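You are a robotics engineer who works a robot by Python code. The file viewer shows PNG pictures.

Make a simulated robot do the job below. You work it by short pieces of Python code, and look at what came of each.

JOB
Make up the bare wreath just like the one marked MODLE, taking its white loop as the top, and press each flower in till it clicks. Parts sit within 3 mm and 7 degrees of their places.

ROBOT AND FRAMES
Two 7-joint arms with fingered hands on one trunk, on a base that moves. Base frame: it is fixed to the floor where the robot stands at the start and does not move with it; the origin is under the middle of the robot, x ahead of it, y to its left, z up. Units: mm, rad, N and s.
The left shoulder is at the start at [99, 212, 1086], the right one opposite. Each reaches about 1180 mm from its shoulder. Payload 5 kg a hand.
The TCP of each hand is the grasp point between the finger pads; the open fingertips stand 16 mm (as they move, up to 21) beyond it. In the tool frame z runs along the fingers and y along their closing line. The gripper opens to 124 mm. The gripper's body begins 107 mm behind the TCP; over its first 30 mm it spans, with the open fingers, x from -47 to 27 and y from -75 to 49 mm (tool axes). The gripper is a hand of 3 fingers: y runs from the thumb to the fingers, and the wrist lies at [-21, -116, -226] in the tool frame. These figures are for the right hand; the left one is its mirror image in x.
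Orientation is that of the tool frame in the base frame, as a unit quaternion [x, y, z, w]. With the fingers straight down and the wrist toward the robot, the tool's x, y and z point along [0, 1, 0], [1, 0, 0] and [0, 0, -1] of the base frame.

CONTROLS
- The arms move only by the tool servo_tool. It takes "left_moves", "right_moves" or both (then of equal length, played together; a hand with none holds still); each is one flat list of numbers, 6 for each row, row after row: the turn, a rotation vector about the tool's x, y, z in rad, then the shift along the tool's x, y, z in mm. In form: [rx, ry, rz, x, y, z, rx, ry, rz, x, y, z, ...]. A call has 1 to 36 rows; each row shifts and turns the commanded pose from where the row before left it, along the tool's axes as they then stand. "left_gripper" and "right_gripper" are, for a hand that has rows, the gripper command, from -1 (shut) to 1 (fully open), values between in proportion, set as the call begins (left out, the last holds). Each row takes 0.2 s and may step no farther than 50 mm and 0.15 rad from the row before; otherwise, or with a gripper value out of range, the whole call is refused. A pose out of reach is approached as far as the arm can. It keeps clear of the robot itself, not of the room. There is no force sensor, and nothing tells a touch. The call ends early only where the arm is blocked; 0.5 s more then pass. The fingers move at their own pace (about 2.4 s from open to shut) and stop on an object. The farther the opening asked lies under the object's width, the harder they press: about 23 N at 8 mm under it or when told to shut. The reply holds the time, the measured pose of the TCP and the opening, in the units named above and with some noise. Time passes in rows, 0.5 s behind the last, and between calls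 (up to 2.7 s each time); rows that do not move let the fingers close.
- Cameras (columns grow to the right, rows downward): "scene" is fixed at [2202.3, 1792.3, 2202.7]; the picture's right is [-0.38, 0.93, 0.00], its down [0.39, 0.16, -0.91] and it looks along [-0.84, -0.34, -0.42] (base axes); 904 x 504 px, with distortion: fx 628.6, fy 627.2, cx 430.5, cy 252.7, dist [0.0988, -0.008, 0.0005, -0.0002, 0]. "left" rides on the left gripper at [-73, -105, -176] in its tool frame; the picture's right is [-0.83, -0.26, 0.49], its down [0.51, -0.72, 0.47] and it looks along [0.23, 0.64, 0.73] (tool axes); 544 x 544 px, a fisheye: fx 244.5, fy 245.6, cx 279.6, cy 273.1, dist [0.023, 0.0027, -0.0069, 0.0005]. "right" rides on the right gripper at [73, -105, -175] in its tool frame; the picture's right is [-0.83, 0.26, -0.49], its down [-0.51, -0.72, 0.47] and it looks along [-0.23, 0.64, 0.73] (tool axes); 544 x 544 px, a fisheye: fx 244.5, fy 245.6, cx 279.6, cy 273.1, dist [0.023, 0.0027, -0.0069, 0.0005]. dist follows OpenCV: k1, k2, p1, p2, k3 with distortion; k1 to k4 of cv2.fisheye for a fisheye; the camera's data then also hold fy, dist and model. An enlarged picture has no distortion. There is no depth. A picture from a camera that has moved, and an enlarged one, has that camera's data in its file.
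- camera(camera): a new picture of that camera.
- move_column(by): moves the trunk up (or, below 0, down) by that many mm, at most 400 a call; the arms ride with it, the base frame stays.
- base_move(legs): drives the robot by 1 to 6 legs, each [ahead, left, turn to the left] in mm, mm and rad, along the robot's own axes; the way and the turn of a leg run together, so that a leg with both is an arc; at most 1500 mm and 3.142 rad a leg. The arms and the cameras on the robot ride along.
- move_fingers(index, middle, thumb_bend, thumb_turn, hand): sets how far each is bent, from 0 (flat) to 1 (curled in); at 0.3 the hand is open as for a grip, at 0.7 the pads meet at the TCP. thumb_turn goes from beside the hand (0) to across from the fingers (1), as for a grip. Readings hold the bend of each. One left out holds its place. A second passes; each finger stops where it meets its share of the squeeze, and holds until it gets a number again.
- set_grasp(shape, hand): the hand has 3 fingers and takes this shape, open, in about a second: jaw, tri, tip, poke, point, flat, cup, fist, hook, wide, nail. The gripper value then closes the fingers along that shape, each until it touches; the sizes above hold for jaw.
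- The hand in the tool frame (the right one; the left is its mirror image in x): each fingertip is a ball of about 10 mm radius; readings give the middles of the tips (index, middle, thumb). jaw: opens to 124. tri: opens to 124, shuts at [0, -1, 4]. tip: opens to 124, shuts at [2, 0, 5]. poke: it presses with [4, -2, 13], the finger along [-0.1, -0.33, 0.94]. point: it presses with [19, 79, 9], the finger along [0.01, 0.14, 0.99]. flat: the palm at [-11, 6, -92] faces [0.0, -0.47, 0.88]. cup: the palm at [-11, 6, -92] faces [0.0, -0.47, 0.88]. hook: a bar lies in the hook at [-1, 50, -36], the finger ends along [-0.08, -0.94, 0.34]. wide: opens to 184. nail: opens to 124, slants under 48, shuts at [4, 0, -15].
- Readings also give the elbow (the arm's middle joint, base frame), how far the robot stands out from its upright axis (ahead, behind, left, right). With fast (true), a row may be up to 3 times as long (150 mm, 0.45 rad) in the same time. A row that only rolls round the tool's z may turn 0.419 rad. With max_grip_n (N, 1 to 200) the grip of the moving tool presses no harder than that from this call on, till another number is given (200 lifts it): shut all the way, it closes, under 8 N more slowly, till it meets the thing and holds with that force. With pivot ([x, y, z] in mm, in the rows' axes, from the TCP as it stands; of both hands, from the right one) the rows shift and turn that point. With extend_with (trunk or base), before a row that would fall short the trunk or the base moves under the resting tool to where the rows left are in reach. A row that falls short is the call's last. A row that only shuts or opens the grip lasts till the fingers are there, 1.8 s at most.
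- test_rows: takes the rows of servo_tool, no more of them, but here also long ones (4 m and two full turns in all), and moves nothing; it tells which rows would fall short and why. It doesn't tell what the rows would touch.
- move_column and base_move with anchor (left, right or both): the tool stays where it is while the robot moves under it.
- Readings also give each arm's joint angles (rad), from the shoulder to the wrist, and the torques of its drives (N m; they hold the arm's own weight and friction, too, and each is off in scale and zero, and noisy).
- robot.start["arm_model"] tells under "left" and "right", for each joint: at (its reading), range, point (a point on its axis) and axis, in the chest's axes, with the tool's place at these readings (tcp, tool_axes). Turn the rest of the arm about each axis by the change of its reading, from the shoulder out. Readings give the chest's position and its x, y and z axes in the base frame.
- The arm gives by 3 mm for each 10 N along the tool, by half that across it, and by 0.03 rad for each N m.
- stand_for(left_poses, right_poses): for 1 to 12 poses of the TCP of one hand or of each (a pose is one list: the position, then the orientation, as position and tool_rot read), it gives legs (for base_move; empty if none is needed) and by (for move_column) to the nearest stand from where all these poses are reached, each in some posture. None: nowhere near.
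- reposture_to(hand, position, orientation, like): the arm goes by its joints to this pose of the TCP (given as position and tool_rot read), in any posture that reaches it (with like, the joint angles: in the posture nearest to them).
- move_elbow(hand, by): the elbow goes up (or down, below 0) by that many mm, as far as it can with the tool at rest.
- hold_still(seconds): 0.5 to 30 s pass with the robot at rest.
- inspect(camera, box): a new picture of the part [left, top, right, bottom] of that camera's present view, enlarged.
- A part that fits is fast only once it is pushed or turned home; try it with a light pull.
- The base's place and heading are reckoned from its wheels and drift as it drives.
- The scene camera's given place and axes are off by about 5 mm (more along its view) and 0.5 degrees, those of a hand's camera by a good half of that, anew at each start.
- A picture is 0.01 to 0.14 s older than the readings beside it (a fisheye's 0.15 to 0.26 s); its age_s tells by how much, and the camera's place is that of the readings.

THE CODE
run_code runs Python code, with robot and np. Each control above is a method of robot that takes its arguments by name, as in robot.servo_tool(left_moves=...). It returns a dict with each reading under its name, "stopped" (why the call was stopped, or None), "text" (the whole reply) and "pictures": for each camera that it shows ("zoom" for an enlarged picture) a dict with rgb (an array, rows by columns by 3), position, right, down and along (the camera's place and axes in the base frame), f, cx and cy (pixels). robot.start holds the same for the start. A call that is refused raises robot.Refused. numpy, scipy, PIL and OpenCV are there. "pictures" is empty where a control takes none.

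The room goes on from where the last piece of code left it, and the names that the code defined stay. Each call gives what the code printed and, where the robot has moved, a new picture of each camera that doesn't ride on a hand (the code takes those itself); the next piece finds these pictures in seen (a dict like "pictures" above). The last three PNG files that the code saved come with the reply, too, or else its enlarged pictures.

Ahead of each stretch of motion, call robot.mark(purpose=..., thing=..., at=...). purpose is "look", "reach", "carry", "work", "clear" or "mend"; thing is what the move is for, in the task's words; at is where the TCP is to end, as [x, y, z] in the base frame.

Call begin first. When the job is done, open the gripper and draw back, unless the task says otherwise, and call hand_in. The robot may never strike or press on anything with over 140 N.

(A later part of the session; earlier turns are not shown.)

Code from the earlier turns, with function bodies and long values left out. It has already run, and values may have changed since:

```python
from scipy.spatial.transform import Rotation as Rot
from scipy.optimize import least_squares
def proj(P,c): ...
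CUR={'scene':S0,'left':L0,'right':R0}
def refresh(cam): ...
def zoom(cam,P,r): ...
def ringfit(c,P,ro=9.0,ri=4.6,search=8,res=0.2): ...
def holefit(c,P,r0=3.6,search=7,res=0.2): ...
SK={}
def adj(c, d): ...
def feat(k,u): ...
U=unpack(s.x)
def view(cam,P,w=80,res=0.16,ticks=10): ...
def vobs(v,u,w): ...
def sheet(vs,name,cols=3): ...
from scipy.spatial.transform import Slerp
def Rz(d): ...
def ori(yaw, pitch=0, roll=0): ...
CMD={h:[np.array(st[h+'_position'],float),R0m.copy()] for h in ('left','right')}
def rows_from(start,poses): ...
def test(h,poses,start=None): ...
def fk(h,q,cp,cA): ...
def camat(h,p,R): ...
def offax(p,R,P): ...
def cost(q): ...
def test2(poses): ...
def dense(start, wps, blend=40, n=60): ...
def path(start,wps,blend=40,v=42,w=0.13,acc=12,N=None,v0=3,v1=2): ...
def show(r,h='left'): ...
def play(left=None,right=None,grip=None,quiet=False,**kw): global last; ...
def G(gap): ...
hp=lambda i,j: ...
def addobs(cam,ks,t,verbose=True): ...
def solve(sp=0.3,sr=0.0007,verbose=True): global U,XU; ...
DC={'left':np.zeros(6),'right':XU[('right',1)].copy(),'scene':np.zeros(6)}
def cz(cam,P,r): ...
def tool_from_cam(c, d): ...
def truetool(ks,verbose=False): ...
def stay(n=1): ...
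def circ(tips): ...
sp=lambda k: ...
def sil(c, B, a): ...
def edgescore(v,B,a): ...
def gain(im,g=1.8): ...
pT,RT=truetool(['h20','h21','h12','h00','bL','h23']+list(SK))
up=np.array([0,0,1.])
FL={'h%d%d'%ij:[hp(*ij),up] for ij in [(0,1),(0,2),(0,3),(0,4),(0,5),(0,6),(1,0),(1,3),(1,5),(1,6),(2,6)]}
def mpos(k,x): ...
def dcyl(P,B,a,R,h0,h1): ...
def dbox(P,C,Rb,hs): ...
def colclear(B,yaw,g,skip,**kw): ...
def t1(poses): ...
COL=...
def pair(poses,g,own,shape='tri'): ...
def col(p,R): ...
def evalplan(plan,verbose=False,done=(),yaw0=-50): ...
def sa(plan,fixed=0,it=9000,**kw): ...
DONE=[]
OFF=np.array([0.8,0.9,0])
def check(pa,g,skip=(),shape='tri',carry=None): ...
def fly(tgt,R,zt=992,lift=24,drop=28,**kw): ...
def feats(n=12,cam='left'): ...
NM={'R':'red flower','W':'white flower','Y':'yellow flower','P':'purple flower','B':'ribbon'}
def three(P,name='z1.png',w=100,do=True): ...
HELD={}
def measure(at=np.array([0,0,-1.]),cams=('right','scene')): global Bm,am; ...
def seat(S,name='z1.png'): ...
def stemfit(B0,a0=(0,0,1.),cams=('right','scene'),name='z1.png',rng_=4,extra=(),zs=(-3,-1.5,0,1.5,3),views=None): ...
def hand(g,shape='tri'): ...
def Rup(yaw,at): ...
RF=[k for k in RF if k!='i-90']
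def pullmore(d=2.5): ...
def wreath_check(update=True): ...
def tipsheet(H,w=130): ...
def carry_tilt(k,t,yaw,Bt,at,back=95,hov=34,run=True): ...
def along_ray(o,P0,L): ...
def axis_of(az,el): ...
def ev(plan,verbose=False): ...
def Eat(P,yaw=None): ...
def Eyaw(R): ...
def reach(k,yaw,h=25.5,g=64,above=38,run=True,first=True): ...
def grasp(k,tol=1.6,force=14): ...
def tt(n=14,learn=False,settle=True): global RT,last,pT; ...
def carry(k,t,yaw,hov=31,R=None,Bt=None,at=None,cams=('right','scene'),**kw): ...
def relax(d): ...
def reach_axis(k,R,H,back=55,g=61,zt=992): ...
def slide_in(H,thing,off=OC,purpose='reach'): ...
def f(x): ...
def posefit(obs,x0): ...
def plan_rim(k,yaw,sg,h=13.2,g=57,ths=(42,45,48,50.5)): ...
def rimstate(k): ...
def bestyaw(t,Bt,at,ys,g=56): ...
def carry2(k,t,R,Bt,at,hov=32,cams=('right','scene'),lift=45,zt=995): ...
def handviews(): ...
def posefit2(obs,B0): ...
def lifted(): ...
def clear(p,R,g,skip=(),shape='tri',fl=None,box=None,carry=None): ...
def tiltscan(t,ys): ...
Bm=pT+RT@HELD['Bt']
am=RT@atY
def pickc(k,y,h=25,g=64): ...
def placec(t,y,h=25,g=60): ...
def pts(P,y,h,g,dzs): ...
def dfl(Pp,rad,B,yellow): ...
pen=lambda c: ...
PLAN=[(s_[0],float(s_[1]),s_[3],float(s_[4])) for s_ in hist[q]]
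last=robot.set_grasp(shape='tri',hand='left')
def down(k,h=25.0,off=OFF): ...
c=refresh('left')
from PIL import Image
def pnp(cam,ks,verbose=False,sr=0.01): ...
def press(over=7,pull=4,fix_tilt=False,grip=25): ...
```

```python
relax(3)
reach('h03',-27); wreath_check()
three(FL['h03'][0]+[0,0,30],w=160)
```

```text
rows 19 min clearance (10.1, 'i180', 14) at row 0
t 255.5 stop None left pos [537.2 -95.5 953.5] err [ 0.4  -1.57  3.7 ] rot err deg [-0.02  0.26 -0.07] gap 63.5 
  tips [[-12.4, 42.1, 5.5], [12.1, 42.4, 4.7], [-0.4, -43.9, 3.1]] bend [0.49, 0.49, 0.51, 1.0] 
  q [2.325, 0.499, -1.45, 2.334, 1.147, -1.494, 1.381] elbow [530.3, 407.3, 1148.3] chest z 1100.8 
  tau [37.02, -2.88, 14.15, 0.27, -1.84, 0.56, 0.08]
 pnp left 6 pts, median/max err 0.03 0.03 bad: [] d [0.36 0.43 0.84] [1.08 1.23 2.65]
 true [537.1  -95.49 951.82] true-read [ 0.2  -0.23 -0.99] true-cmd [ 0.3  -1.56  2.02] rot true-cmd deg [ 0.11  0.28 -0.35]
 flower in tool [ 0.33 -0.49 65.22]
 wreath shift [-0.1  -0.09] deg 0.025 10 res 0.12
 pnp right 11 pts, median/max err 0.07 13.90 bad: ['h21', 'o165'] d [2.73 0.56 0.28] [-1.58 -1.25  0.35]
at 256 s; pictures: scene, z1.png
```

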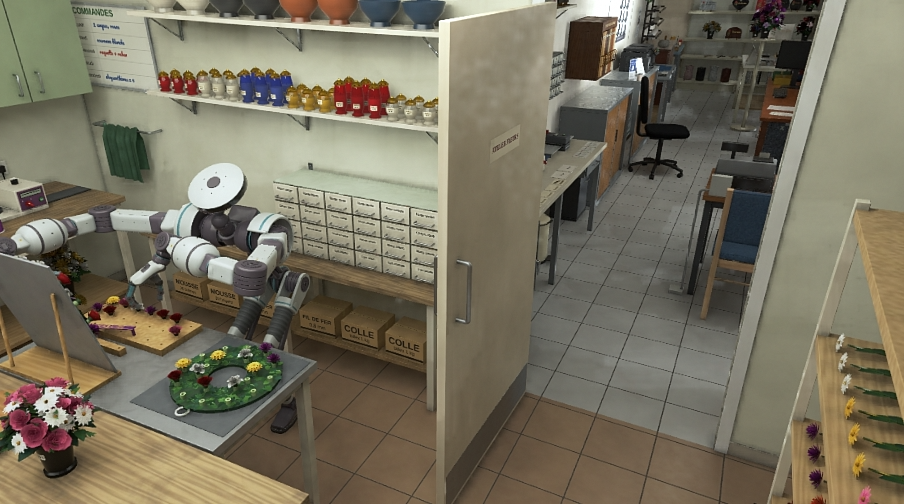

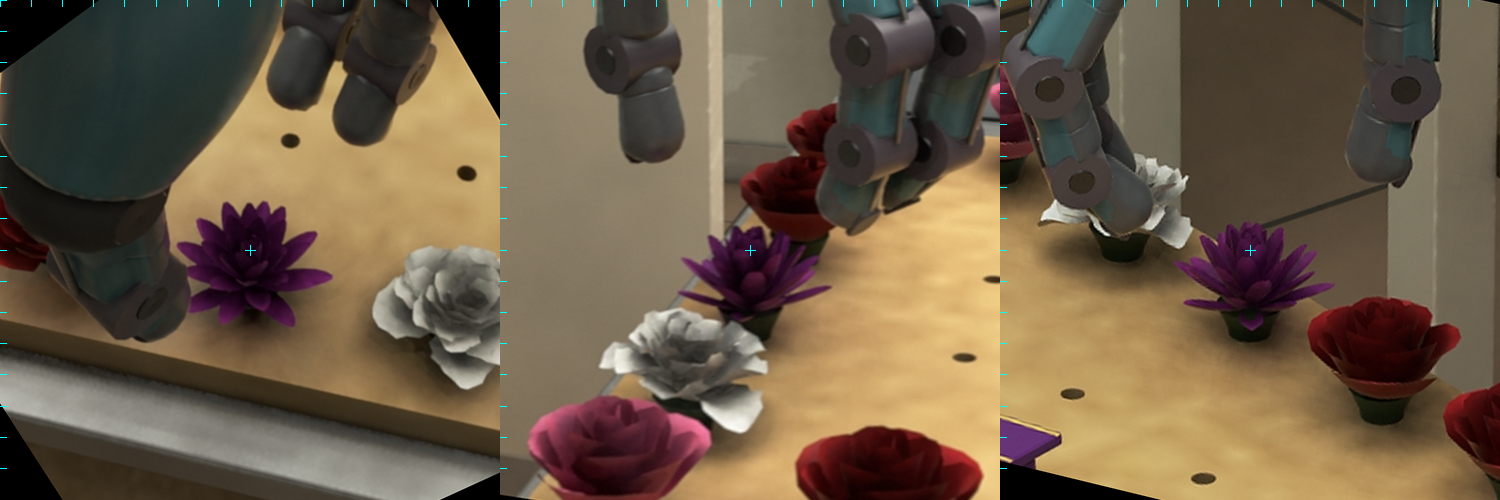

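```python
RF=[k for k in RF if k!='h21']
def get(k,t,yaw,h=25.0,force=14,tol=2.3):
    down(k,h=h)
    if grasp(k,tol=tol,force=force):
        print('gap',last['left_finger_gap'])
        if 38<last['left_finger_gap']<47: carry(k,t,yaw,Bt=[1.5,0.6,(FL[k][0]-pT)@RT[:,2]-0.5])
get('h03','o165',-45)
```

```text
t 257.3 stop None left pos [535.8 -95.8 912.4] err [ 0.57 -1.48  2.82] rot err deg [-0.02  0.26 -0.23] gap 63.5 
  tips [[-12.4, 42.1, 5.5], [12.1, 42.4, 4.7], [-0.4, -43.9, 3.1]] bend [0.49, 0.49, 0.51, 1.0] 
  q [2.267, 0.499, -1.51, 2.354, 1.049, -1.477, 1.408] elbow [535.5, 409.5, 1121.6] chest z 1103.0 
  tau [37.99, -2.26, 15.27, 2.36, -1.85, 0.46, 0.09]
 pnp left 4 pts, median/max err 0.02 0.03 bad: [] d [-0.45 -0.02 -0.12] [0.61 1.19 2.99]
 true [534.75 -96.08 911.15] true-read [0.21 0.1  0.3 ] true-cmd [-0.48 -1.76  1.57] rot true-cmd deg [ 0.09  0.31 -0.36]
 flower in tool [ 1.93  1.11 24.55]
t 259.4 stop None left pos [535.7 -95.7 912.6] err [ 0.47 -1.38  3.02] rot err deg [-0.02  0.26 -0.07] gap 42.5 
  tips [[-12.5, 29.8, 5.1], [12.3, 30.3, 4.6], [-0.7, -33.3, 2.8]] bend [0.57, 0.57, 0.56, 1.0] 
  q [2.267, 0.499, -1.51, 2.354, 1.049, -1.477, 1.408] elbow [535.5, 409.5, 1121.6] chest z 1103.0 
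  tau [38.73, -2.33, 14.25, 0.98, -1.69, 0.56, -0.12]
 pnp left 4 pts, median/max err 0.02 0.02 bad: [] d [-0.28 -0.04 -0.07] [0.72 0.86 3.11]
 true [534.74 -96.06 911.09] true-read [ 0.21 -0.    0.23] true-cmd [-0.48 -1.74  1.51] rot true-cmd deg [ 0.1   0.29 -0.36]
 pnp right 10 pts, median/max err 0.03 0.10 bad: [] d [2.86 0.57 0.38] [-1.74 -1.36  0.43]
gap 42.4
 rows 17 min clearance (12.3, 'sock o165', 27) at row 16
 at the socket (21.2, 'i120', 9)
t 264.1 stop None left pos [598.7 415.5 945.5] err [-0.97 -1.01  0.68] rot err deg [ 0.    0.   -0.08] gap 42.5 
  tips [[-11.7, 29.1, 4.1], [13.7, 28.8, 5.5], [0.4, -33.3, 2.6]] bend [0.58, 0.57, 0.57, 1.0] 
  q [2.098, 1.573, -1.278, 2.066, 1.852, -1.121, -0.312] elbow [132.8, 688.0, 1094.2] chest z 1098.7 
  tau [18.74, 1.56, 15.94, 1.76, 0.05, 1.13, 0.09]
 pnp left 13 pts, median/max err 0.03 0.14 bad: [] d [-0.55  1.88 -0.73] [-1.44  0.4   3.84]
 true [597.85 416.97 944.64] true-read [-0.32  2.38 -0.13] true-cmd [-1.82  0.46 -0.18] rot true-cmd deg [ 0.15  0.01 -0.2 ]
 pnp right 10 pts, median/max err 0.05 0.12 bad: [] d [2.89 0.51 0.35] [-1.85 -1.33  0.44]
 stem: base [598.96 417.23 920.77] tip [599.21 417.09 903.78] axis [-0.01  0.01  1.  ] tilt deg [-0.84  0.47] scores [1.65, 2.77]
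 tip-socket [-0.14  0.45 12.94] in tool [ 0.93  0.65 23.87]
at 265 s; pictures: scene, z1.png
```

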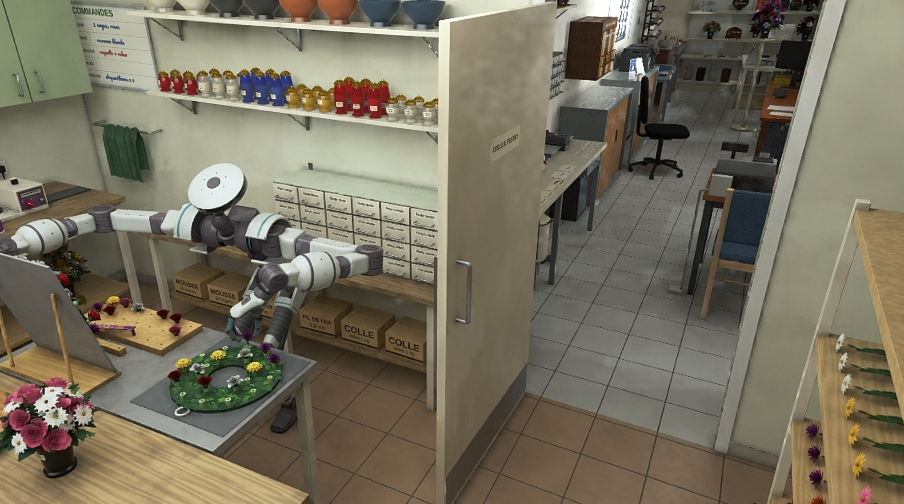

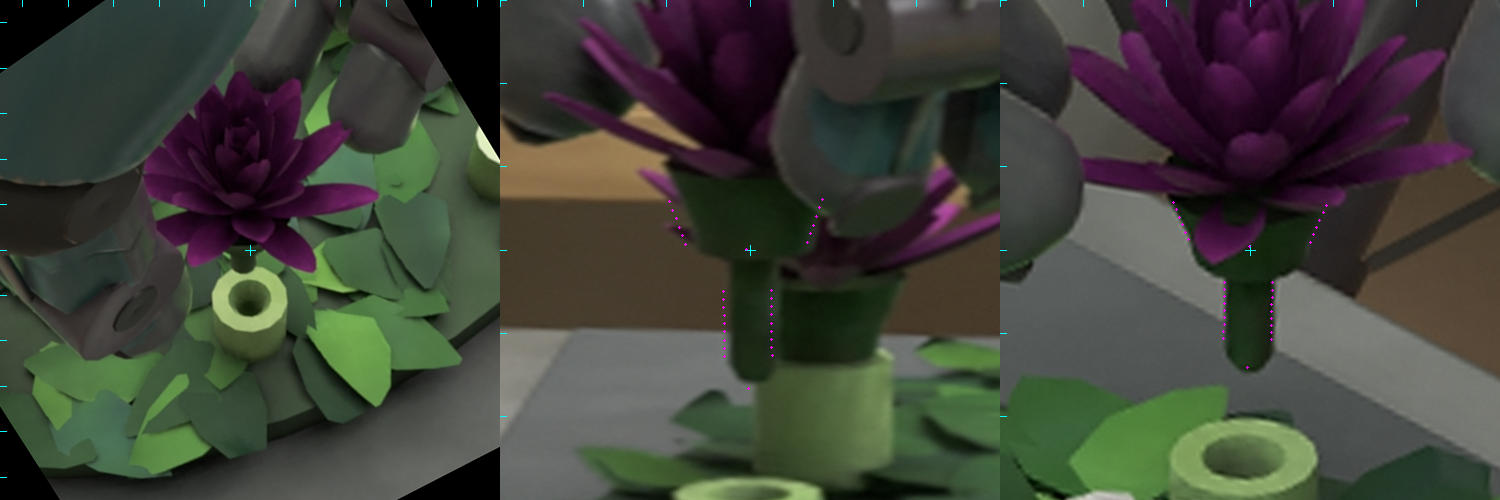

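```python
Bm=Bm+[0.4,0,0]; press(over=7,pull=4.5)
```

```text
t 267.2 stop None left pos [599.9 415.6 919.6] err [ 0.76 -0.04  0.22] rot err deg [ 0.02  0.26 -0.08] gap 40.5 
  tips [[-13.1, 28.2, 4.8], [12.9, 30.4, 5.3], [0.4, -33.3, 2.6]] bend [0.58, 0.57, 0.58, 1.0] 
  q [2.051, 1.58, -1.288, 2.077, 1.831, -1.07, -0.325] elbow [131.7, 687.2, 1090.2] chest z 1098.6 
  tau [21.8, 2.42, 18.38, 2.61, 0.36, 1.51, 0.12]
 pnp left 12 pts, median/max err 0.04 3.12 bad: ['o135', 'o-105'] d [-0.46  1.44 -1.18] [-0.89  1.22  2.88]
 true [597.93 415.8  918.82] true-read [-0.74  1.9   0.29] true-cmd [-1.21  0.16 -0.56] rot true-cmd deg [ 0.16  0.11 -0.29]
 hand above its seated height (read) 4.24 dtau [ 1.38  3.49  2.26  0.81  0.12  0.28 -0.11]
 sockets risen by [('o135', 3.0), ('o105', 2.3), ('i90', 1.8), ('i-90', 1.4)]
 pnp right 6 pts, median/max err 0.03 0.04 bad: [] d [2.72 0.77 0.07] [-1.32 -0.97  0.25]
at 268 s; pictures: scene, z1.png
```

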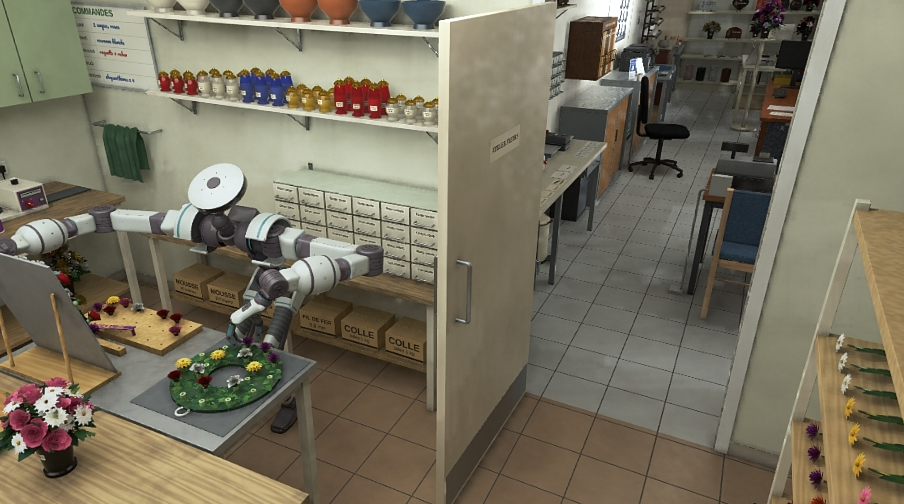

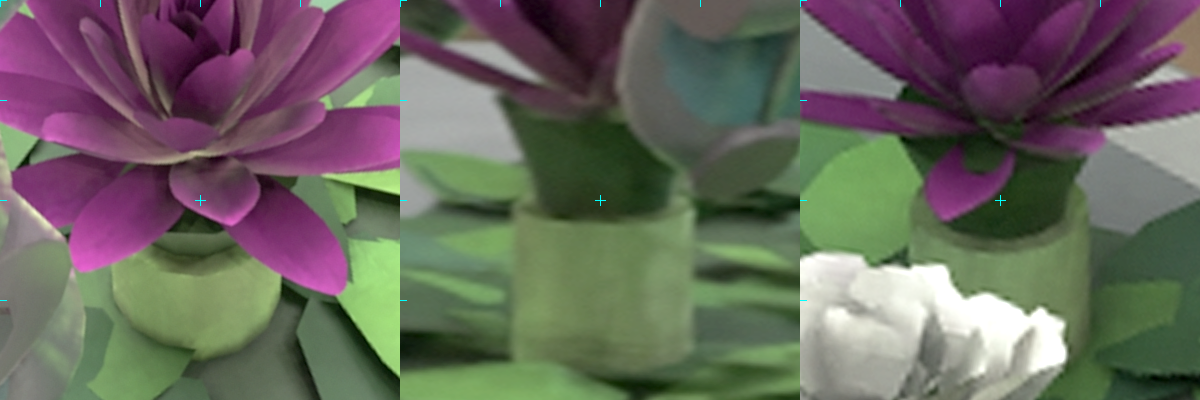

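```python
relax(4.5)
reach('h02',-45); wreath_check()
three(FL['h02'][0]+[0,0,30],w=160)
```

```text
rows 16 min clearance (10.4, 'o165', 14) at row 0
t 273.1 stop None left pos [542.6 -25.9 951.2] err [-0.45 -1.44  1.4 ] rot err deg [0.11 0.04 0.03] gap 64.6 
  tips [[-12.0, 41.9, 4.2], [12.0, 42.0, 5.7], [-0.9, -43.9, 3.1]] bend [0.49, 0.49, 0.49, 1.0] 
  q [2.257, 0.744, -1.4, 2.374, 1.257, -1.267, 0.908] elbow [472.1, 506.3, 1121.5] chest z 1104.8 
  tau [35.21, -2.78, 13.83, 0.56, -1.26, 1.17, 0.03]
 pnp left 6 pts, median/max err 0.02 0.03 bad: [] d [ 0.16  1.2  -0.08] [0.39 2.57 3.45]
 true [541.73 -25.39 951.25] true-read [-0.63  0.77 -0.75] true-cmd [-1.32 -0.93  1.45] rot true-cmd deg [ 0.15  0.   -0.2 ]
 flower in tool [ 0.64  0.37 64.65]
 wreath shift [0.2 0. ] deg 0.013 9 res 0.12
 pnp right 9 pts, median/max err 0.05 0.09 bad: [] d [2.86 0.75 0.37] [-1.48 -1.42  0.36]
at 274 s; pictures: scene, z1.png
```

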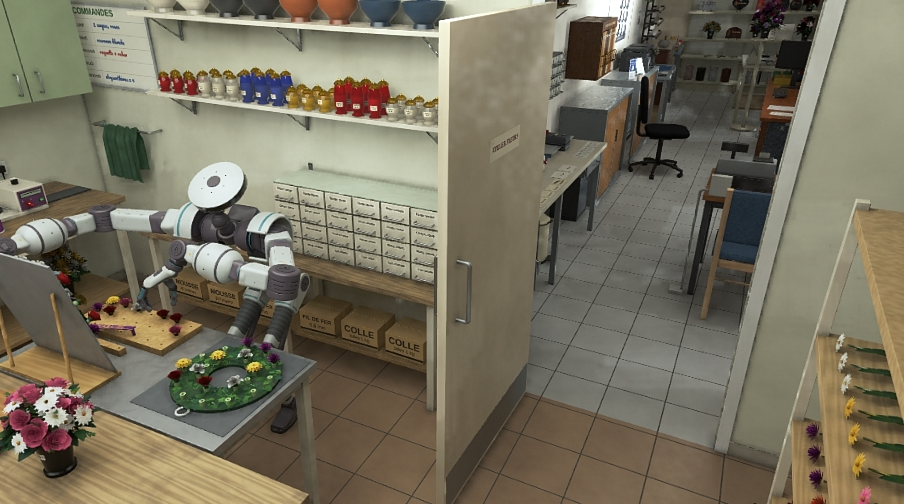

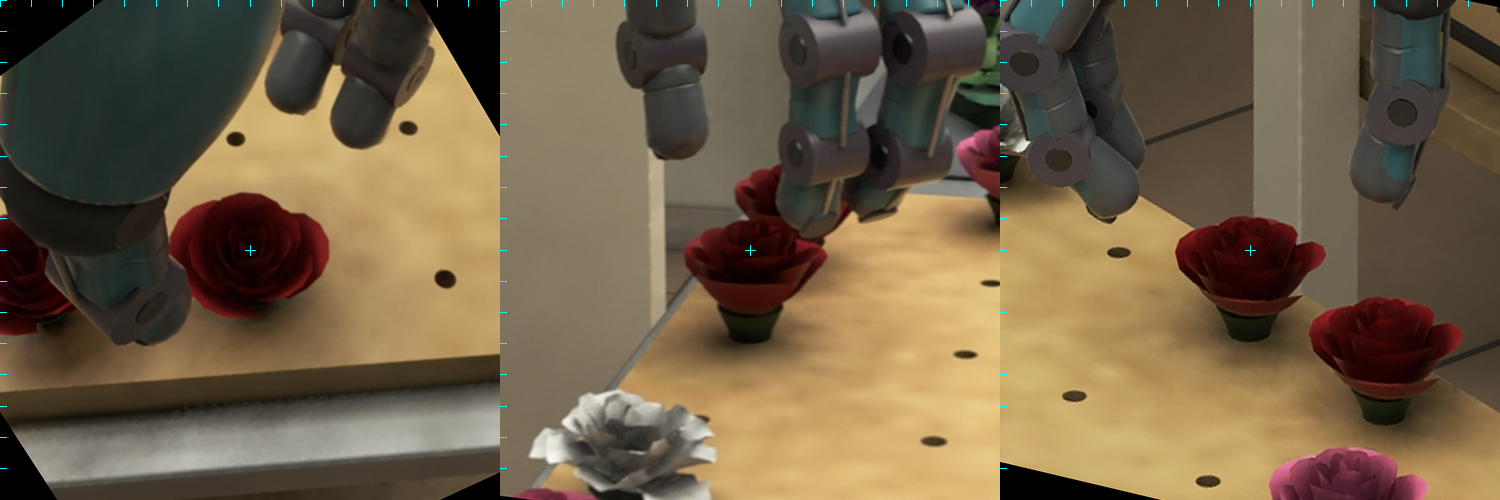

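```python
get('h02','o105',-50)
```

```text
t 275.3 stop None left pos [542.  -26.7 912.6] err [-0.29 -1.94  2.45] rot err deg [0.11 0.04 0.03] gap 64.6 
  tips [[-12.0, 41.9, 4.2], [12.0, 42.0, 5.7], [-0.9, -43.9, 3.1]] bend [0.49, 0.49, 0.49, 1.0] 
  q [2.22, 0.75, -1.449, 2.393, 1.175, -1.239, 0.929] elbow [472.3, 512.4, 1101.0] chest z 1099.0 
  tau [35.33, -2.17, 12.94, 1.41, -1.29, 1.01, 0.02]
 pnp left 5 pts, median/max err 0.02 0.03 bad: [] d [ 0.06  1.13 -0.06] [ 0.91 -0.22  4.14]
 true [540.92 -25.64 911.73] true-read [-0.02  0.89 -0.34] true-cmd [-1.37 -0.89  1.58] rot true-cmd deg [ 0.12  0.   -0.21]
 flower in tool [ 1.47  0.69 25.13]
t 277.6 stop None left pos [541.9 -26.6 912.3] err [-0.39 -1.84  2.15] rot err deg [0.11 0.04 0.03] gap 43.0 
  tips [[-12.0, 30.5, 4.7], [13.9, 29.5, 5.1], [-0.1, -32.4, 3.1]] bend [0.56, 0.58, 0.56, 1.0] 
  q [2.22, 0.75, -1.449, 2.393, 1.175, -1.239, 0.929] elbow [473.0, 512.0, 1099.7] chest z 1099.1 
  tau [34.05, -2.63, 14.51, 1.02, -1.35, 0.99, 0.07]
 pnp left 5 pts, median/max err 0.02 0.03 bad: [] d [-0.    1.16 -0.13] [ 0.88 -0.12  4.06]
 true [540.9  -25.58 911.68] true-read [-0.04  0.95 -0.29] true-cmd [-1.39 -0.83  1.53] rot true-cmd deg [ 0.12  0.01 -0.21]
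 pnp right 9 pts, median/max err 0.05 0.11 bad: [] d [2.89 0.63 0.37] [-1.61 -1.34  0.37]
gap 43.1
 rows 13 min clearance (12.5, 'sock o105', 27) at row 12
 at the socket (11.4, 'o75', 9)
t 281.6 stop None left pos [703.4 293.7 945.3] err [ 0.38 -0.41 -0.12] rot err deg [ 0.    0.   -0.01] gap 42.6 
  tips [[-12.0, 30.5, 4.7], [13.9, 29.5, 5.1], [-0.1, -32.4, 3.1]] bend [0.56, 0.58, 0.56, 1.0] 
  q [2.157, 1.227, -1.332, 1.932, 1.737, -1.122, -0.178] elbow [293.7, 652.0, 1084.7] chest z 1098.6 
  tau [32.22, -0.43, 17.28, 3.78, -0.05, 1.24, -0.1]
 pnp left 14 pts, median/max err 0.04 0.47 bad: [] d [-0.38  1.99 -0.04] [1.37 2.29 4.27]
 true [702.52 294.84 945.77] true-read [-0.04  1.51 -0.77] true-cmd [-0.5   0.72  0.35] rot true-cmd deg [ 0.02 -0.09 -0.19]
 pnp right 9 pts, median/max err 0.05 0.11 bad: [] d [2.84 0.57 0.47] [-1.73 -1.38  0.36]
 stem: base [704.18 294.66 921.88] tip [703.79 294.13 904.9 ] axis [0.02 0.03 1.  ] tilt deg [1.32 1.81] scores [1.52, 2.97]
 tip-socket [ 1.09 -0.2  14.06] in tool [ 1.13  1.18 23.89]
at 282 s; pictures: scene, z1.png
```

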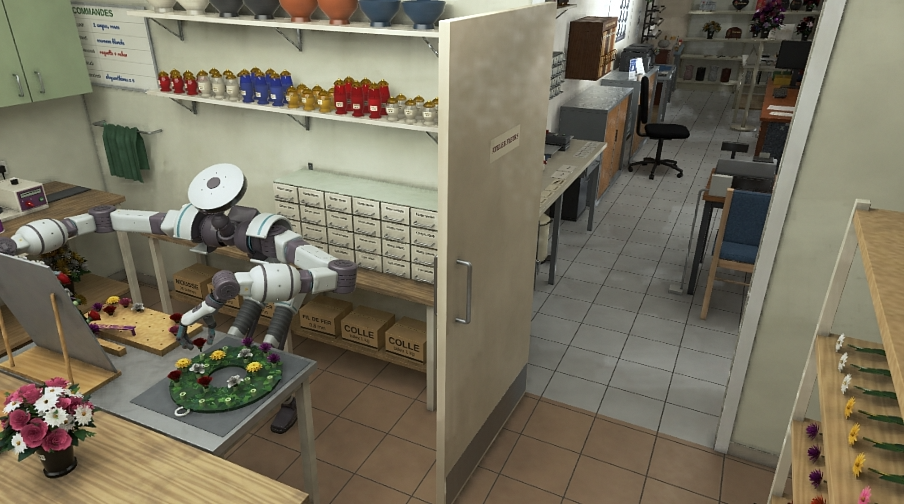

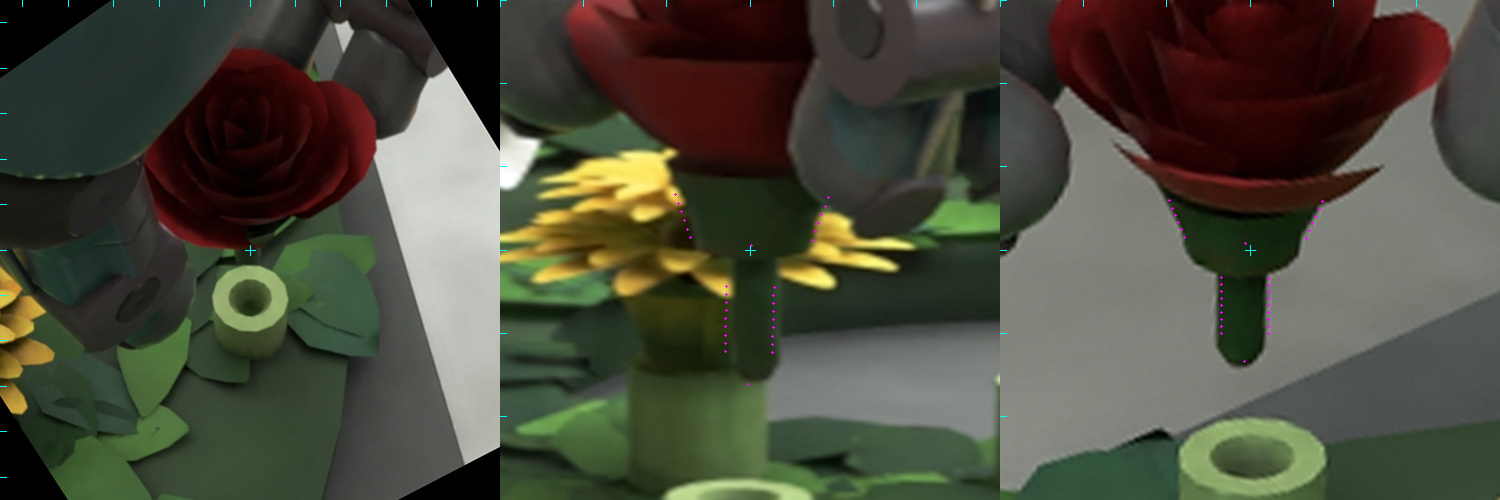

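```python
Bm=Bm+[0.7,-0.1,0]; press(over=7,pull=3.5)
```

```text
t 284.7 stop None left pos [701.3 293.  917. ] err [ 0.15 -1.21 -0.87] rot err deg [ 0.11  0.04 -0.01] gap 40.8 
  tips [[-13.2, 30.2, 4.5], [12.0, 29.1, 4.6], [-0.1, -32.4, 3.1]] bend [0.57, 0.58, 0.57, 1.0] 
  q [2.105, 1.239, -1.333, 1.95, 1.707, -1.084, -0.185] elbow [288.1, 653.3, 1077.8] chest z 1098.6 
  tau [35.57, -0.06, 19.59, 2.9, 0.44, 2.03, 0.11]
 pnp left 11 pts, median/max err 0.03 1.04 bad: ['o135'] d [-0.79  2.37 -0.62] [0.51 2.23 3.8 ]
 true [699.89 294.88 916.42] true-read [-0.12  2.35 -0.38] true-cmd [-1.26  0.66 -1.46] rot true-cmd deg [ 0.19  0.05 -0.31]
 hand above its seated height (read) 2.75 dtau [2.73 0.9  2.4  0.4  0.67 0.79 0.06]
 sockets risen by [('i90', 1.2), ('o135', 1.2), ('o15', 1.1), ('i-90', 0.4)]
 pnp right 7 pts, median/max err 0.04 1.36 bad: ['o135'] d [2.72 0.86 0.01] [-1.11 -0.74  0.47]
at 285 s; pictures: scene, z1.png
```

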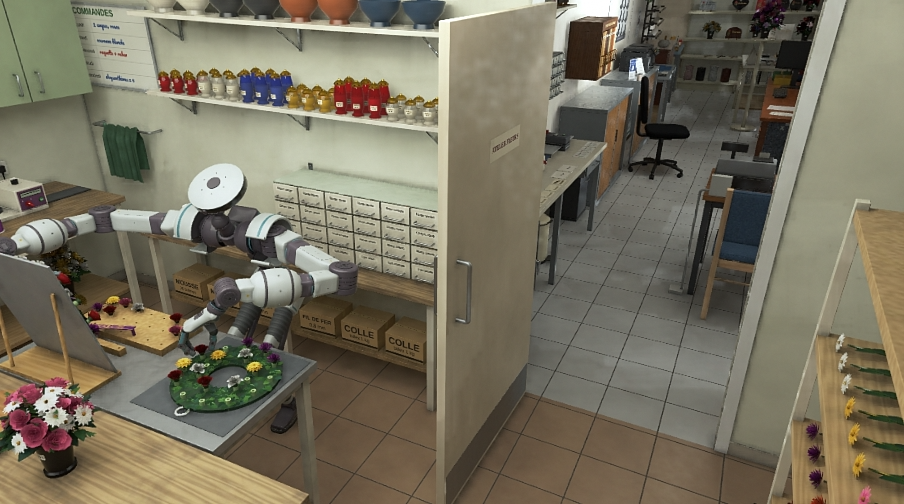

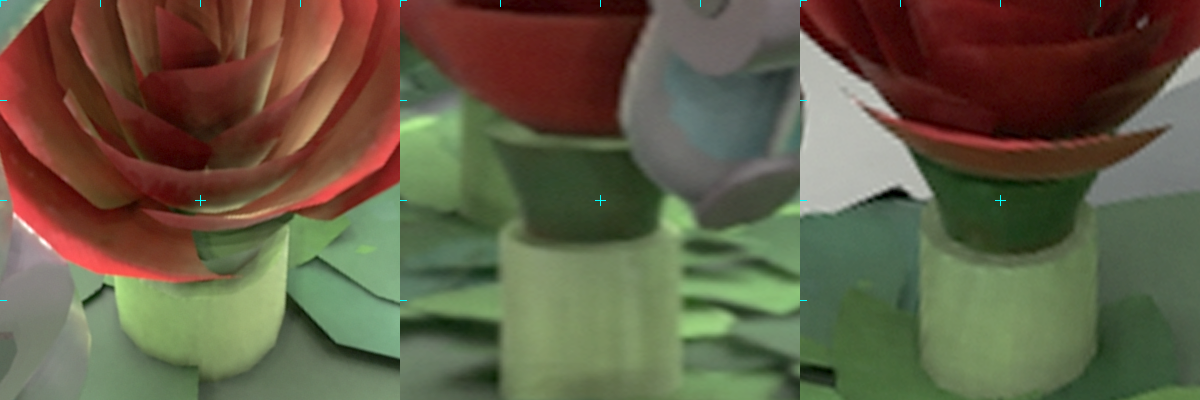

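```python
relax(3.3)
print([(y,pickc('h16',y,g=62)) for y in (-58,-54,-50,-46)],[(y,min(clear(FL['h16'][0]+[0,0,25+dz]-ori(y)@OFF,ori(y),62,('h16','table','board')) for dz in (0,15,30))) for y in (-58,-55,-52,-50,-46)])
reach('h16',-52,g=62); wreath_check()
three(FL['h16'][0]+[0,0,30],w=160)
```

```text
[(-58, (7.0, 'h15')), (-54, (9.5, 'board')), (-50, (9.5, 'board')), (-46, (8.9, 'h06'))] [(-58, (7.0, 'h15', 16)), (-55, (9.4, 'h15', 16)), (-52, (11.8, 'h15', 16)), (-50, (12.1, 'h06', 16)), (-46, (8.9, 'h06', 16))]
 rows 20 min clearance (10.5, 'o105', 7) at row 0
t 291.7 stop None left pos [ 590.3 -311.1  952.5] err [ 1.19 -1.33  2.7 ] rot err deg [-0.18  0.18  0.43] gap 62.5 
  tips [[-11.9, 41.8, 4.9], [12.7, 41.4, 5.2], [0.4, -43.4, 2.9]] bend [0.49, 0.49, 0.51, 1.0] 
  q [2.293, 0.119, -1.478, 1.85, 1.197, -1.22, 0.911] elbow [575.6, 233.0, 1141.9] chest z 1103.6 
  tau [43.1, 0.08, 17.19, 0.35, -1.4, 0.98, -0.01]
 pnp left 3 pts, median/max err 0.03 0.04 bad: [] d [-0.86  0.69 -0.99] [0.84 0.95 3.28]
 true [ 588.86 -309.96  951.07] true-read [0.09 1.04 0.85] true-cmd [-0.26 -0.19  1.27] rot true-cmd deg [0.09 0.09 0.11]
 flower in tool [-0.46  0.06 64.47]
 wreath shift [-0.22 -0.09] deg -0.054 8 res 0.11
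 pnp right 6 pts, median/max err 0.03 6.93 bad: ['h23'] d [2.75 0.87 0.25] [-1.08 -1.25 -0.07]
at 292 s; pictures: scene, z1.png
```

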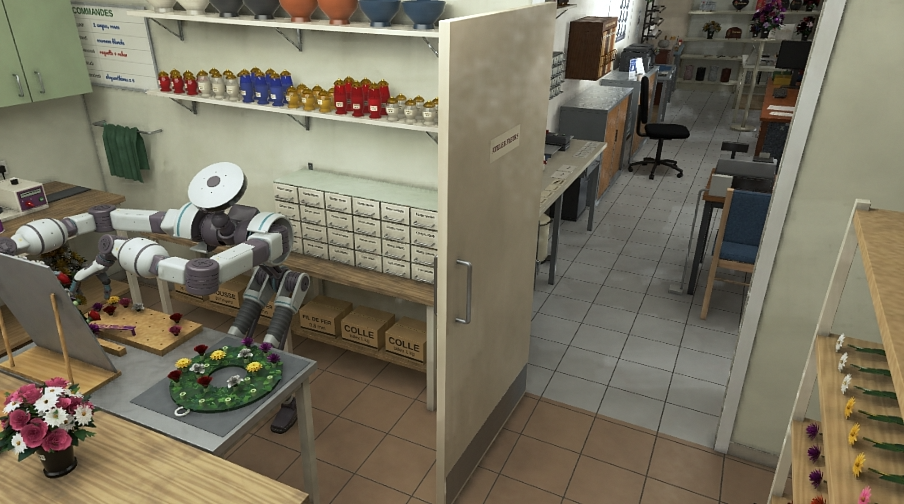

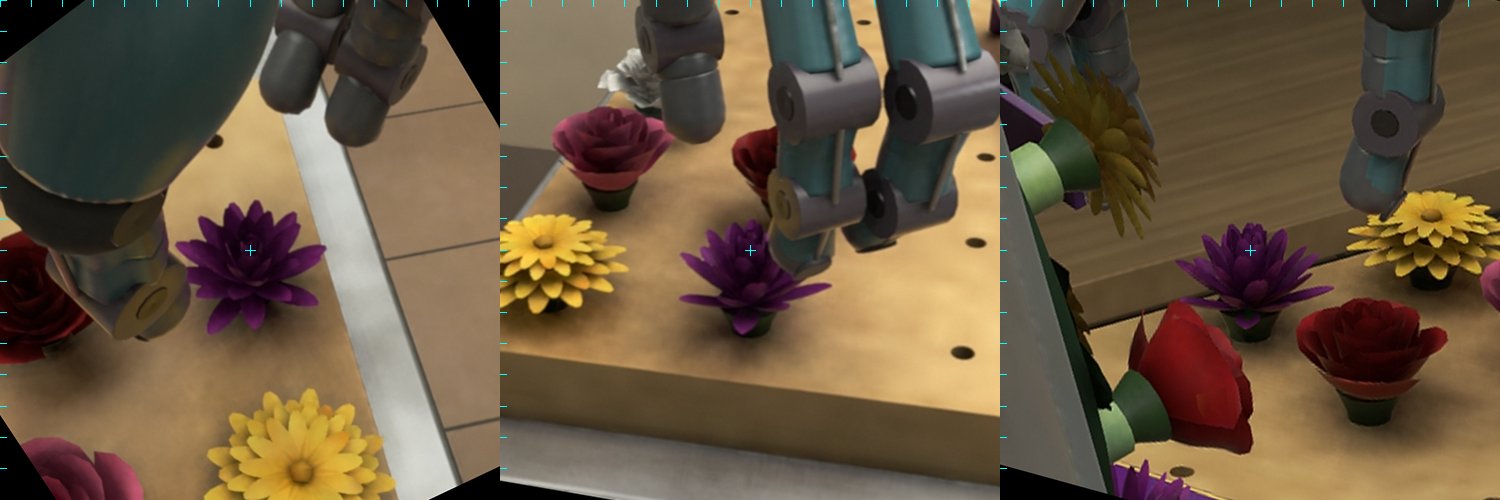

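```python
print([(y,placec('o135',y)) for y in (-106,-103,-100,-97,-94)])
get('h16','o135',-99)
```

```text
[(-106, (17.7, 'o165')), (-103, (15.3, 'o165')), (-100, (13.0, 'o165')), (-97, (10.7, 'o165')), (-94, (8.5, 'o165'))]
t 293.6 stop None left pos [ 587.5 -311.6  912.3] err [-0.49 -1.25  1.97] rot err deg [-0.07  0.22  0.28] gap 62.5 
  tips [[-11.9, 41.8, 4.9], [12.7, 41.4, 5.2], [0.4, -43.4, 2.9]] bend [0.49, 0.49, 0.51, 1.0] 
  q [2.264, 0.12, -1.52, 1.868, 1.143, -1.192, 0.939] elbow [576.9, 236.4, 1119.3] chest z 1099.2 
  tau [42.59, 0.42, 18.65, 1.54, -1.39, 1.1, 0.08]
 pnp left 3 pts, median/max err 0.03 0.04 bad: [] d [-0.86  1.27 -0.38] [0.74 1.91 2.68]
 true [ 586.94 -310.07  911.61] true-read [0.22 1.29 0.01] true-cmd [-1.05  0.28  1.28] rot true-cmd deg [-0.03  0.14  0.14]
 flower in tool [ 1.15  1.04 25.01]
t 295.7 stop None left pos [ 587.9 -311.6  911.9] err [-0.09 -1.25  1.57] rot err deg [0.03 0.25 0.28] gap 43.8 
  tips [[-13.1, 31.2, 4.5], [12.0, 29.1, 3.7], [-0.1, -33.2, 3.0]] bend [0.56, 0.57, 0.55, 1.0] 
  q [2.264, 0.12, -1.52, 1.868, 1.143, -1.192, 0.939] elbow [576.9, 236.4, 1119.3] chest z 1099.2 
  tau [42.42, -2.83, 17.68, 1.3, -1.32, 0.74, -0.15]
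 pnp left 3 pts, median/max err 0.01 0.01 bad: [] d [-0.96  1.35 -0.43] [0.51 1.89 2.46]
 true [ 587.06 -310.    911.53] true-read [0.25 1.45 0.04] true-cmd [-0.93  0.35  1.2 ] rot true-cmd deg [-0.03  0.16  0.15]
 pnp right 7 pts, median/max err 0.05 0.12 bad: [] d [2.84 0.59 0.37] [-1.73 -1.3   0.38]
gap 43.4
 rows 20 min clearance (12.1, 'sock o135', 27) at row 19
 at the socket (12.7, 'o165', 16)
t 301.0 stop None left pos [634.9 339.5 947.3] err [ 0.48 -1.27  2.04] rot err deg [-0.22  0.13 -0.06] gap 43.0 
  tips [[-13.1, 31.2, 4.5], [12.0, 29.1, 3.7], [-0.1, -33.2, 3.0]] bend [0.56, 0.57, 0.55, 1.0] 
  q [2.007, 1.22, -1.148, 1.799, 2.149, -1.536, -1.1] elbow [290.6, 650.2, 1064.0] chest z 1099.3 
  tau [31.99, 2.68, 15.12, 3.45, 0.9, 0.54, 0.01]
 pnp left 11 pts, median/max err 0.03 0.15 bad: [] d [ 0.42  2.63 -2.78] [-0.08  4.14  3.22]
 true [633.84 342.71 946.12] true-read [0.38 3.98 0.21] true-cmd [-0.58  1.95  0.86] rot true-cmd deg [-0.08  0.01 -0.32]
 pnp right 7 pts, median/max err 0.03 0.07 bad: [] d [2.9  0.61 0.26] [-1.48 -1.25  0.19]
 stem: base [635.08 341.45 922.63] tip [635.21 341.5  905.63] axis [-0.01 -0.    1.  ] tilt deg [-0.42 -0.19] scores [2.07, 2.86]
 tip-socket [ 0.78 -0.16 14.79] in tool [ 1.43  1.02 23.5 ]
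at 302 s; pictures: scene, z1.png
```

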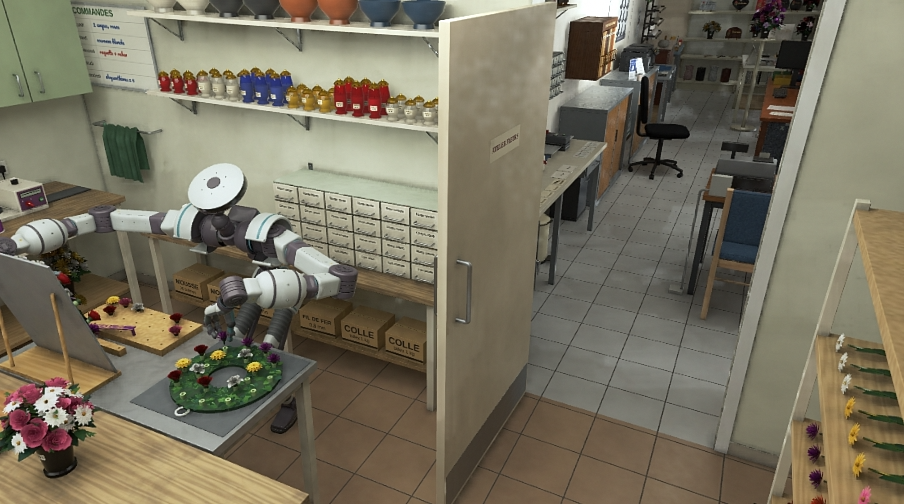

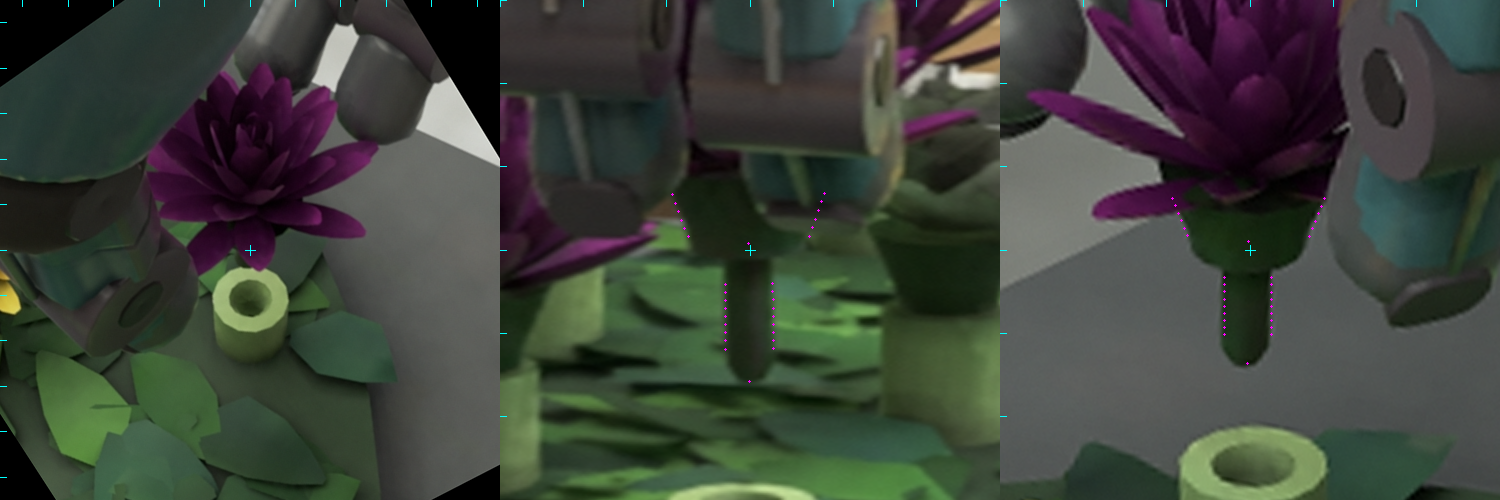

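```python
press(over=7,pull=5)
```

```text
t 304.3 stop None left pos [633.7 339.5 918.2] err [-0.18 -0.97 -0.27] rot err deg [-0.32  0.26 -0.06] gap 39.8 
  tips [[-13.1, 29.7, 5.2], [13.5, 28.6, 4.9], [-0.1, -33.2, 3.0]] bend [0.57, 0.58, 0.57, 1.0] 
  q [1.962, 1.229, -1.162, 1.808, 2.131, -1.496, -1.131] elbow [288.2, 653.5, 1056.5] chest z 1101.2 
  tau [35.48, 4.79, 17.48, 4.63, 1.15, 0.57, 0.13]
 pnp left 10 pts, median/max err 0.03 1.46 bad: ['i90'] d [ 0.77  2.13 -2.1 ] [0.05 0.09 1.74]
 true [633.91 342.84 918.03] true-read [0.48 3.02 0.17] true-cmd [ 0.03  2.37 -0.45] rot true-cmd deg [-0.3   0.11 -0.29]
 hand above its seated height (read) 2.69 dtau [3.93 2.82 1.69 1.41 0.35 0.07 0.08]
 sockets risen by [('i90', 1.7), ('i-90', 0.9), ('o15', 0.4), ('o-105', 0.9)]
 pnp right 7 pts, median/max err 0.09 3.17 bad: ['i90'] d [2.59 0.11 0.37] [-2.24 -1.05 -0.25]
at 305 s; pictures: scene, z1.png
```

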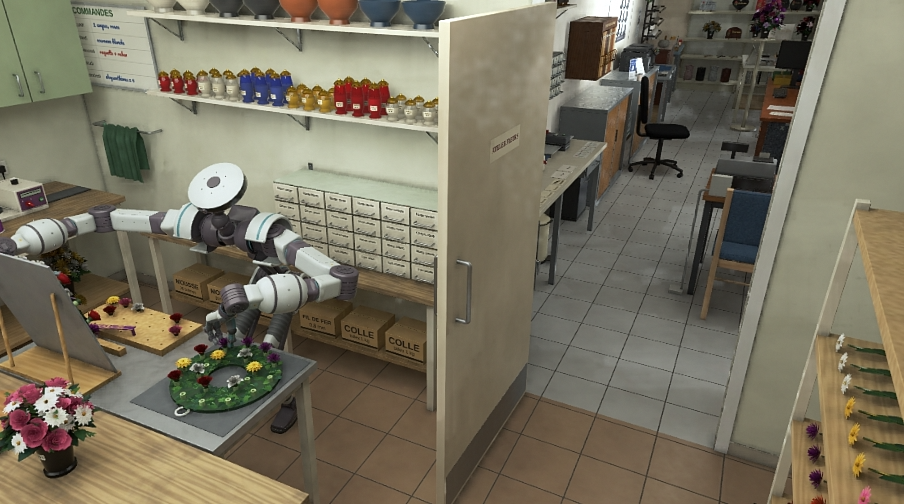

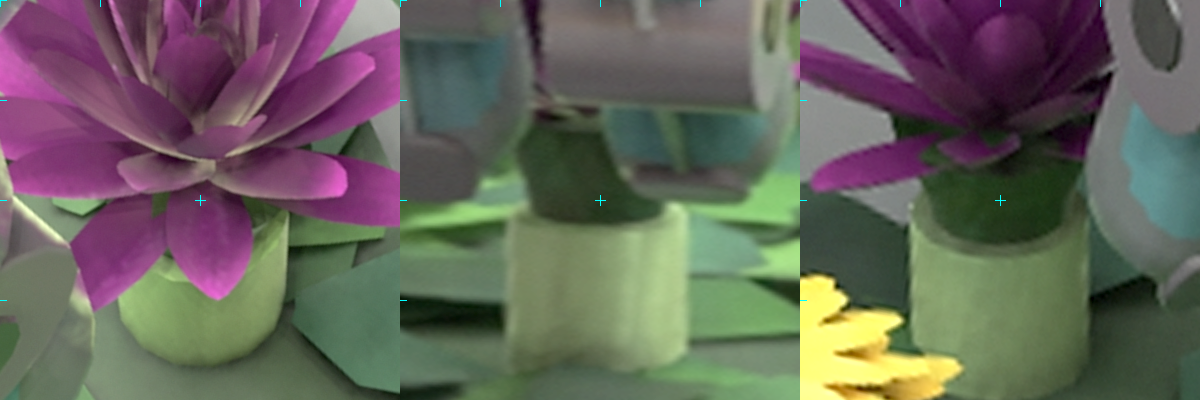

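```python
relax(4)
def vis(t,hov,cam,fl):
    C=adj(CUR[cam],U[cam]+DC[cam])['position']; out=[]
    for z in (-14,-6):
        P=sp(t)+[0,0,hov+z]; L=P+np.linspace(0,1,400)[:,None]*(C-P)
        out.append(min((float(dcyl(L,fl[o][0],up,26,8,33).min()),o) for o in fl if o!=t))
    return round(min(out)[0]),min(out)[1]
fl=dict(FL)
for k,_,t,y in PLAN[5:]:
    fl.pop(k); print(t,[(hv,vis(t,hv,'right',fl),vis(t,hv,'scene',fl)) for hv in (31,40,50)]); fl[t]=[sp(t),up]
print([(y,min(clear(FL['h15'][0]+[0,0,25+dz]-ori(y)@OFF,ori(y),64,('h15','table','board')) for dz in (0,15,30))[:2]) for y in (-100,-90,-80,-70,-60,-50,-40,-30)])
print([(y,placec('o-45',y)) for y in (-80,-70,-60,-50,-40,-30)])
```

```text
o-45 [(31, (0, 'i0'), (47, 'i-60')), (40, (8, 'i0'), (47, 'i-60')), (50, (17, 'i0'), (47, 'i-60'))]
o-15 [(31, (10, 'o45'), (47, 'i0')), (40, (18, 'o45'), (47, 'i0')), (50, (26, 'o45'), (47, 'i0'))]
o-105 [(31, (-6, 'i-120'), (47, 'i-120')), (40, (1, 'i-120'), (47, 'i-120')), (50, (10, 'i-120'), (47, 'i-120'))]
o15 [(31, (3, 'o45'), (32, 'o-15')), (40, (8, 'o45'), (37, 'o-15')), (50, (16, 'o45'), (42, 'o-15'))]
o-75 [(31, (-6, 'i-60'), (47, 'i-60')), (40, (1, 'i-60'), (47, 'i-60')), (50, (11, 'i-60'), (47, 'i-60'))]
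[(-100, (16.4, 'h06')), (-90, (26.3, 'h06')), (-80, (22.9, 'h04')), (-70, (16.8, 'h04')), (-60, (12.8, 'h04')), (-50, (11.5, 'h04')), (-40, (4.0, 'h05')), (-30, (-2.7, 'h05'))]
[(-80, (21.1, 'i0')), (-70, (26.5, 'i0')), (-60, (34.3, 'i0')), (-50, (33.9, 'i-60')), (-40, (25.8, 'i-60')), (-30, (17.4, 'i-60'))]
at 305 s; pictures: scene
```

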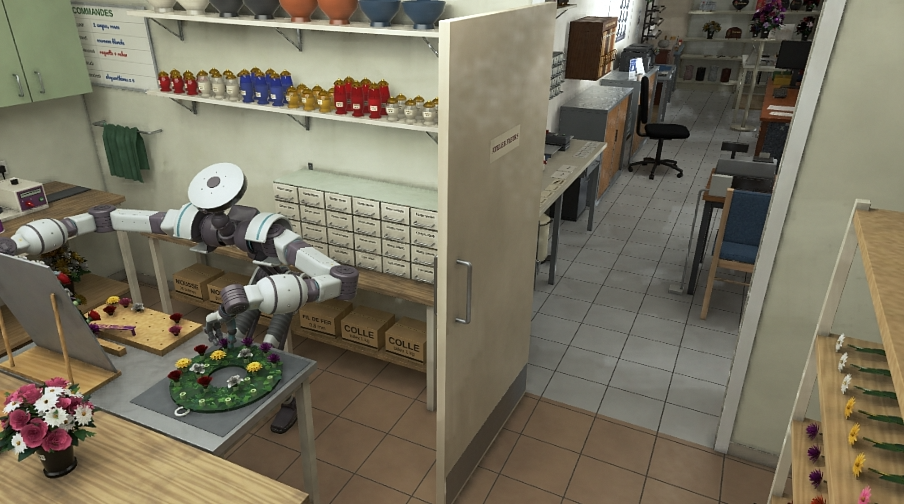

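```python
def get(k,t,yaw,h=25.0,force=14,tol=2.3,hov=31):
    down(k,h=h)
    if grasp(k,tol=tol,force=force):
        print('gap',last['left_finger_gap'])
        if 38<last['left_finger_gap']<47: carry(k,t,yaw,hov=hov,Bt=[1.4,0.8,(FL[k][0]-pT)@RT[:,2]-1.0])
reach('h15',-82); wreath_check()
three(FL['h15'][0]+[0,0,30],w=160)
```

```text
rows 19 min clearance (9.6, 'o135', 14) at row 0
t 310.8 stop None left pos [ 595.4 -242.1  953.1] err [ 0.19 -1.41  3.3 ] rot err deg [-0.24  0.21 -0.32] gap 64.8 
  tips [[-12.6, 42.2, 4.9], [11.7, 42.1, 4.6], [0.1, -44.2, 3.0]] bend [0.49, 0.49, 0.5, 1.0] 
  q [2.218, 0.284, -1.405, 1.852, 1.546, -1.087, 0.155] elbow [566.2, 310.1, 1105.3] chest z 1101.2 
  tau [44.2, -1.21, 17.54, 1.86, -0.62, 1.3, 0.05]
 pnp left 7 pts, median/max err 0.05 0.09 bad: [] d [ 0.9   0.83 -1.91] [0.27 0.1  2.46]
 true [ 594.01 -239.75  952.52] true-read [-0.98  1.87  0.62] true-cmd [-1.19  0.95  2.72] rot true-cmd deg [-0.13 -0.02 -0.5 ]
 flower in tool [ 0.27  0.53 65.92]
 wreath shift [-0.05  0.05] deg -0.024 7 res 0.09
 pnp right 6 pts, median/max err 0.04 0.07 bad: [] d [2.94 0.84 0.14] [-1.11 -1.26 -0.03]
at 311 s; pictures: scene, z1.png
```

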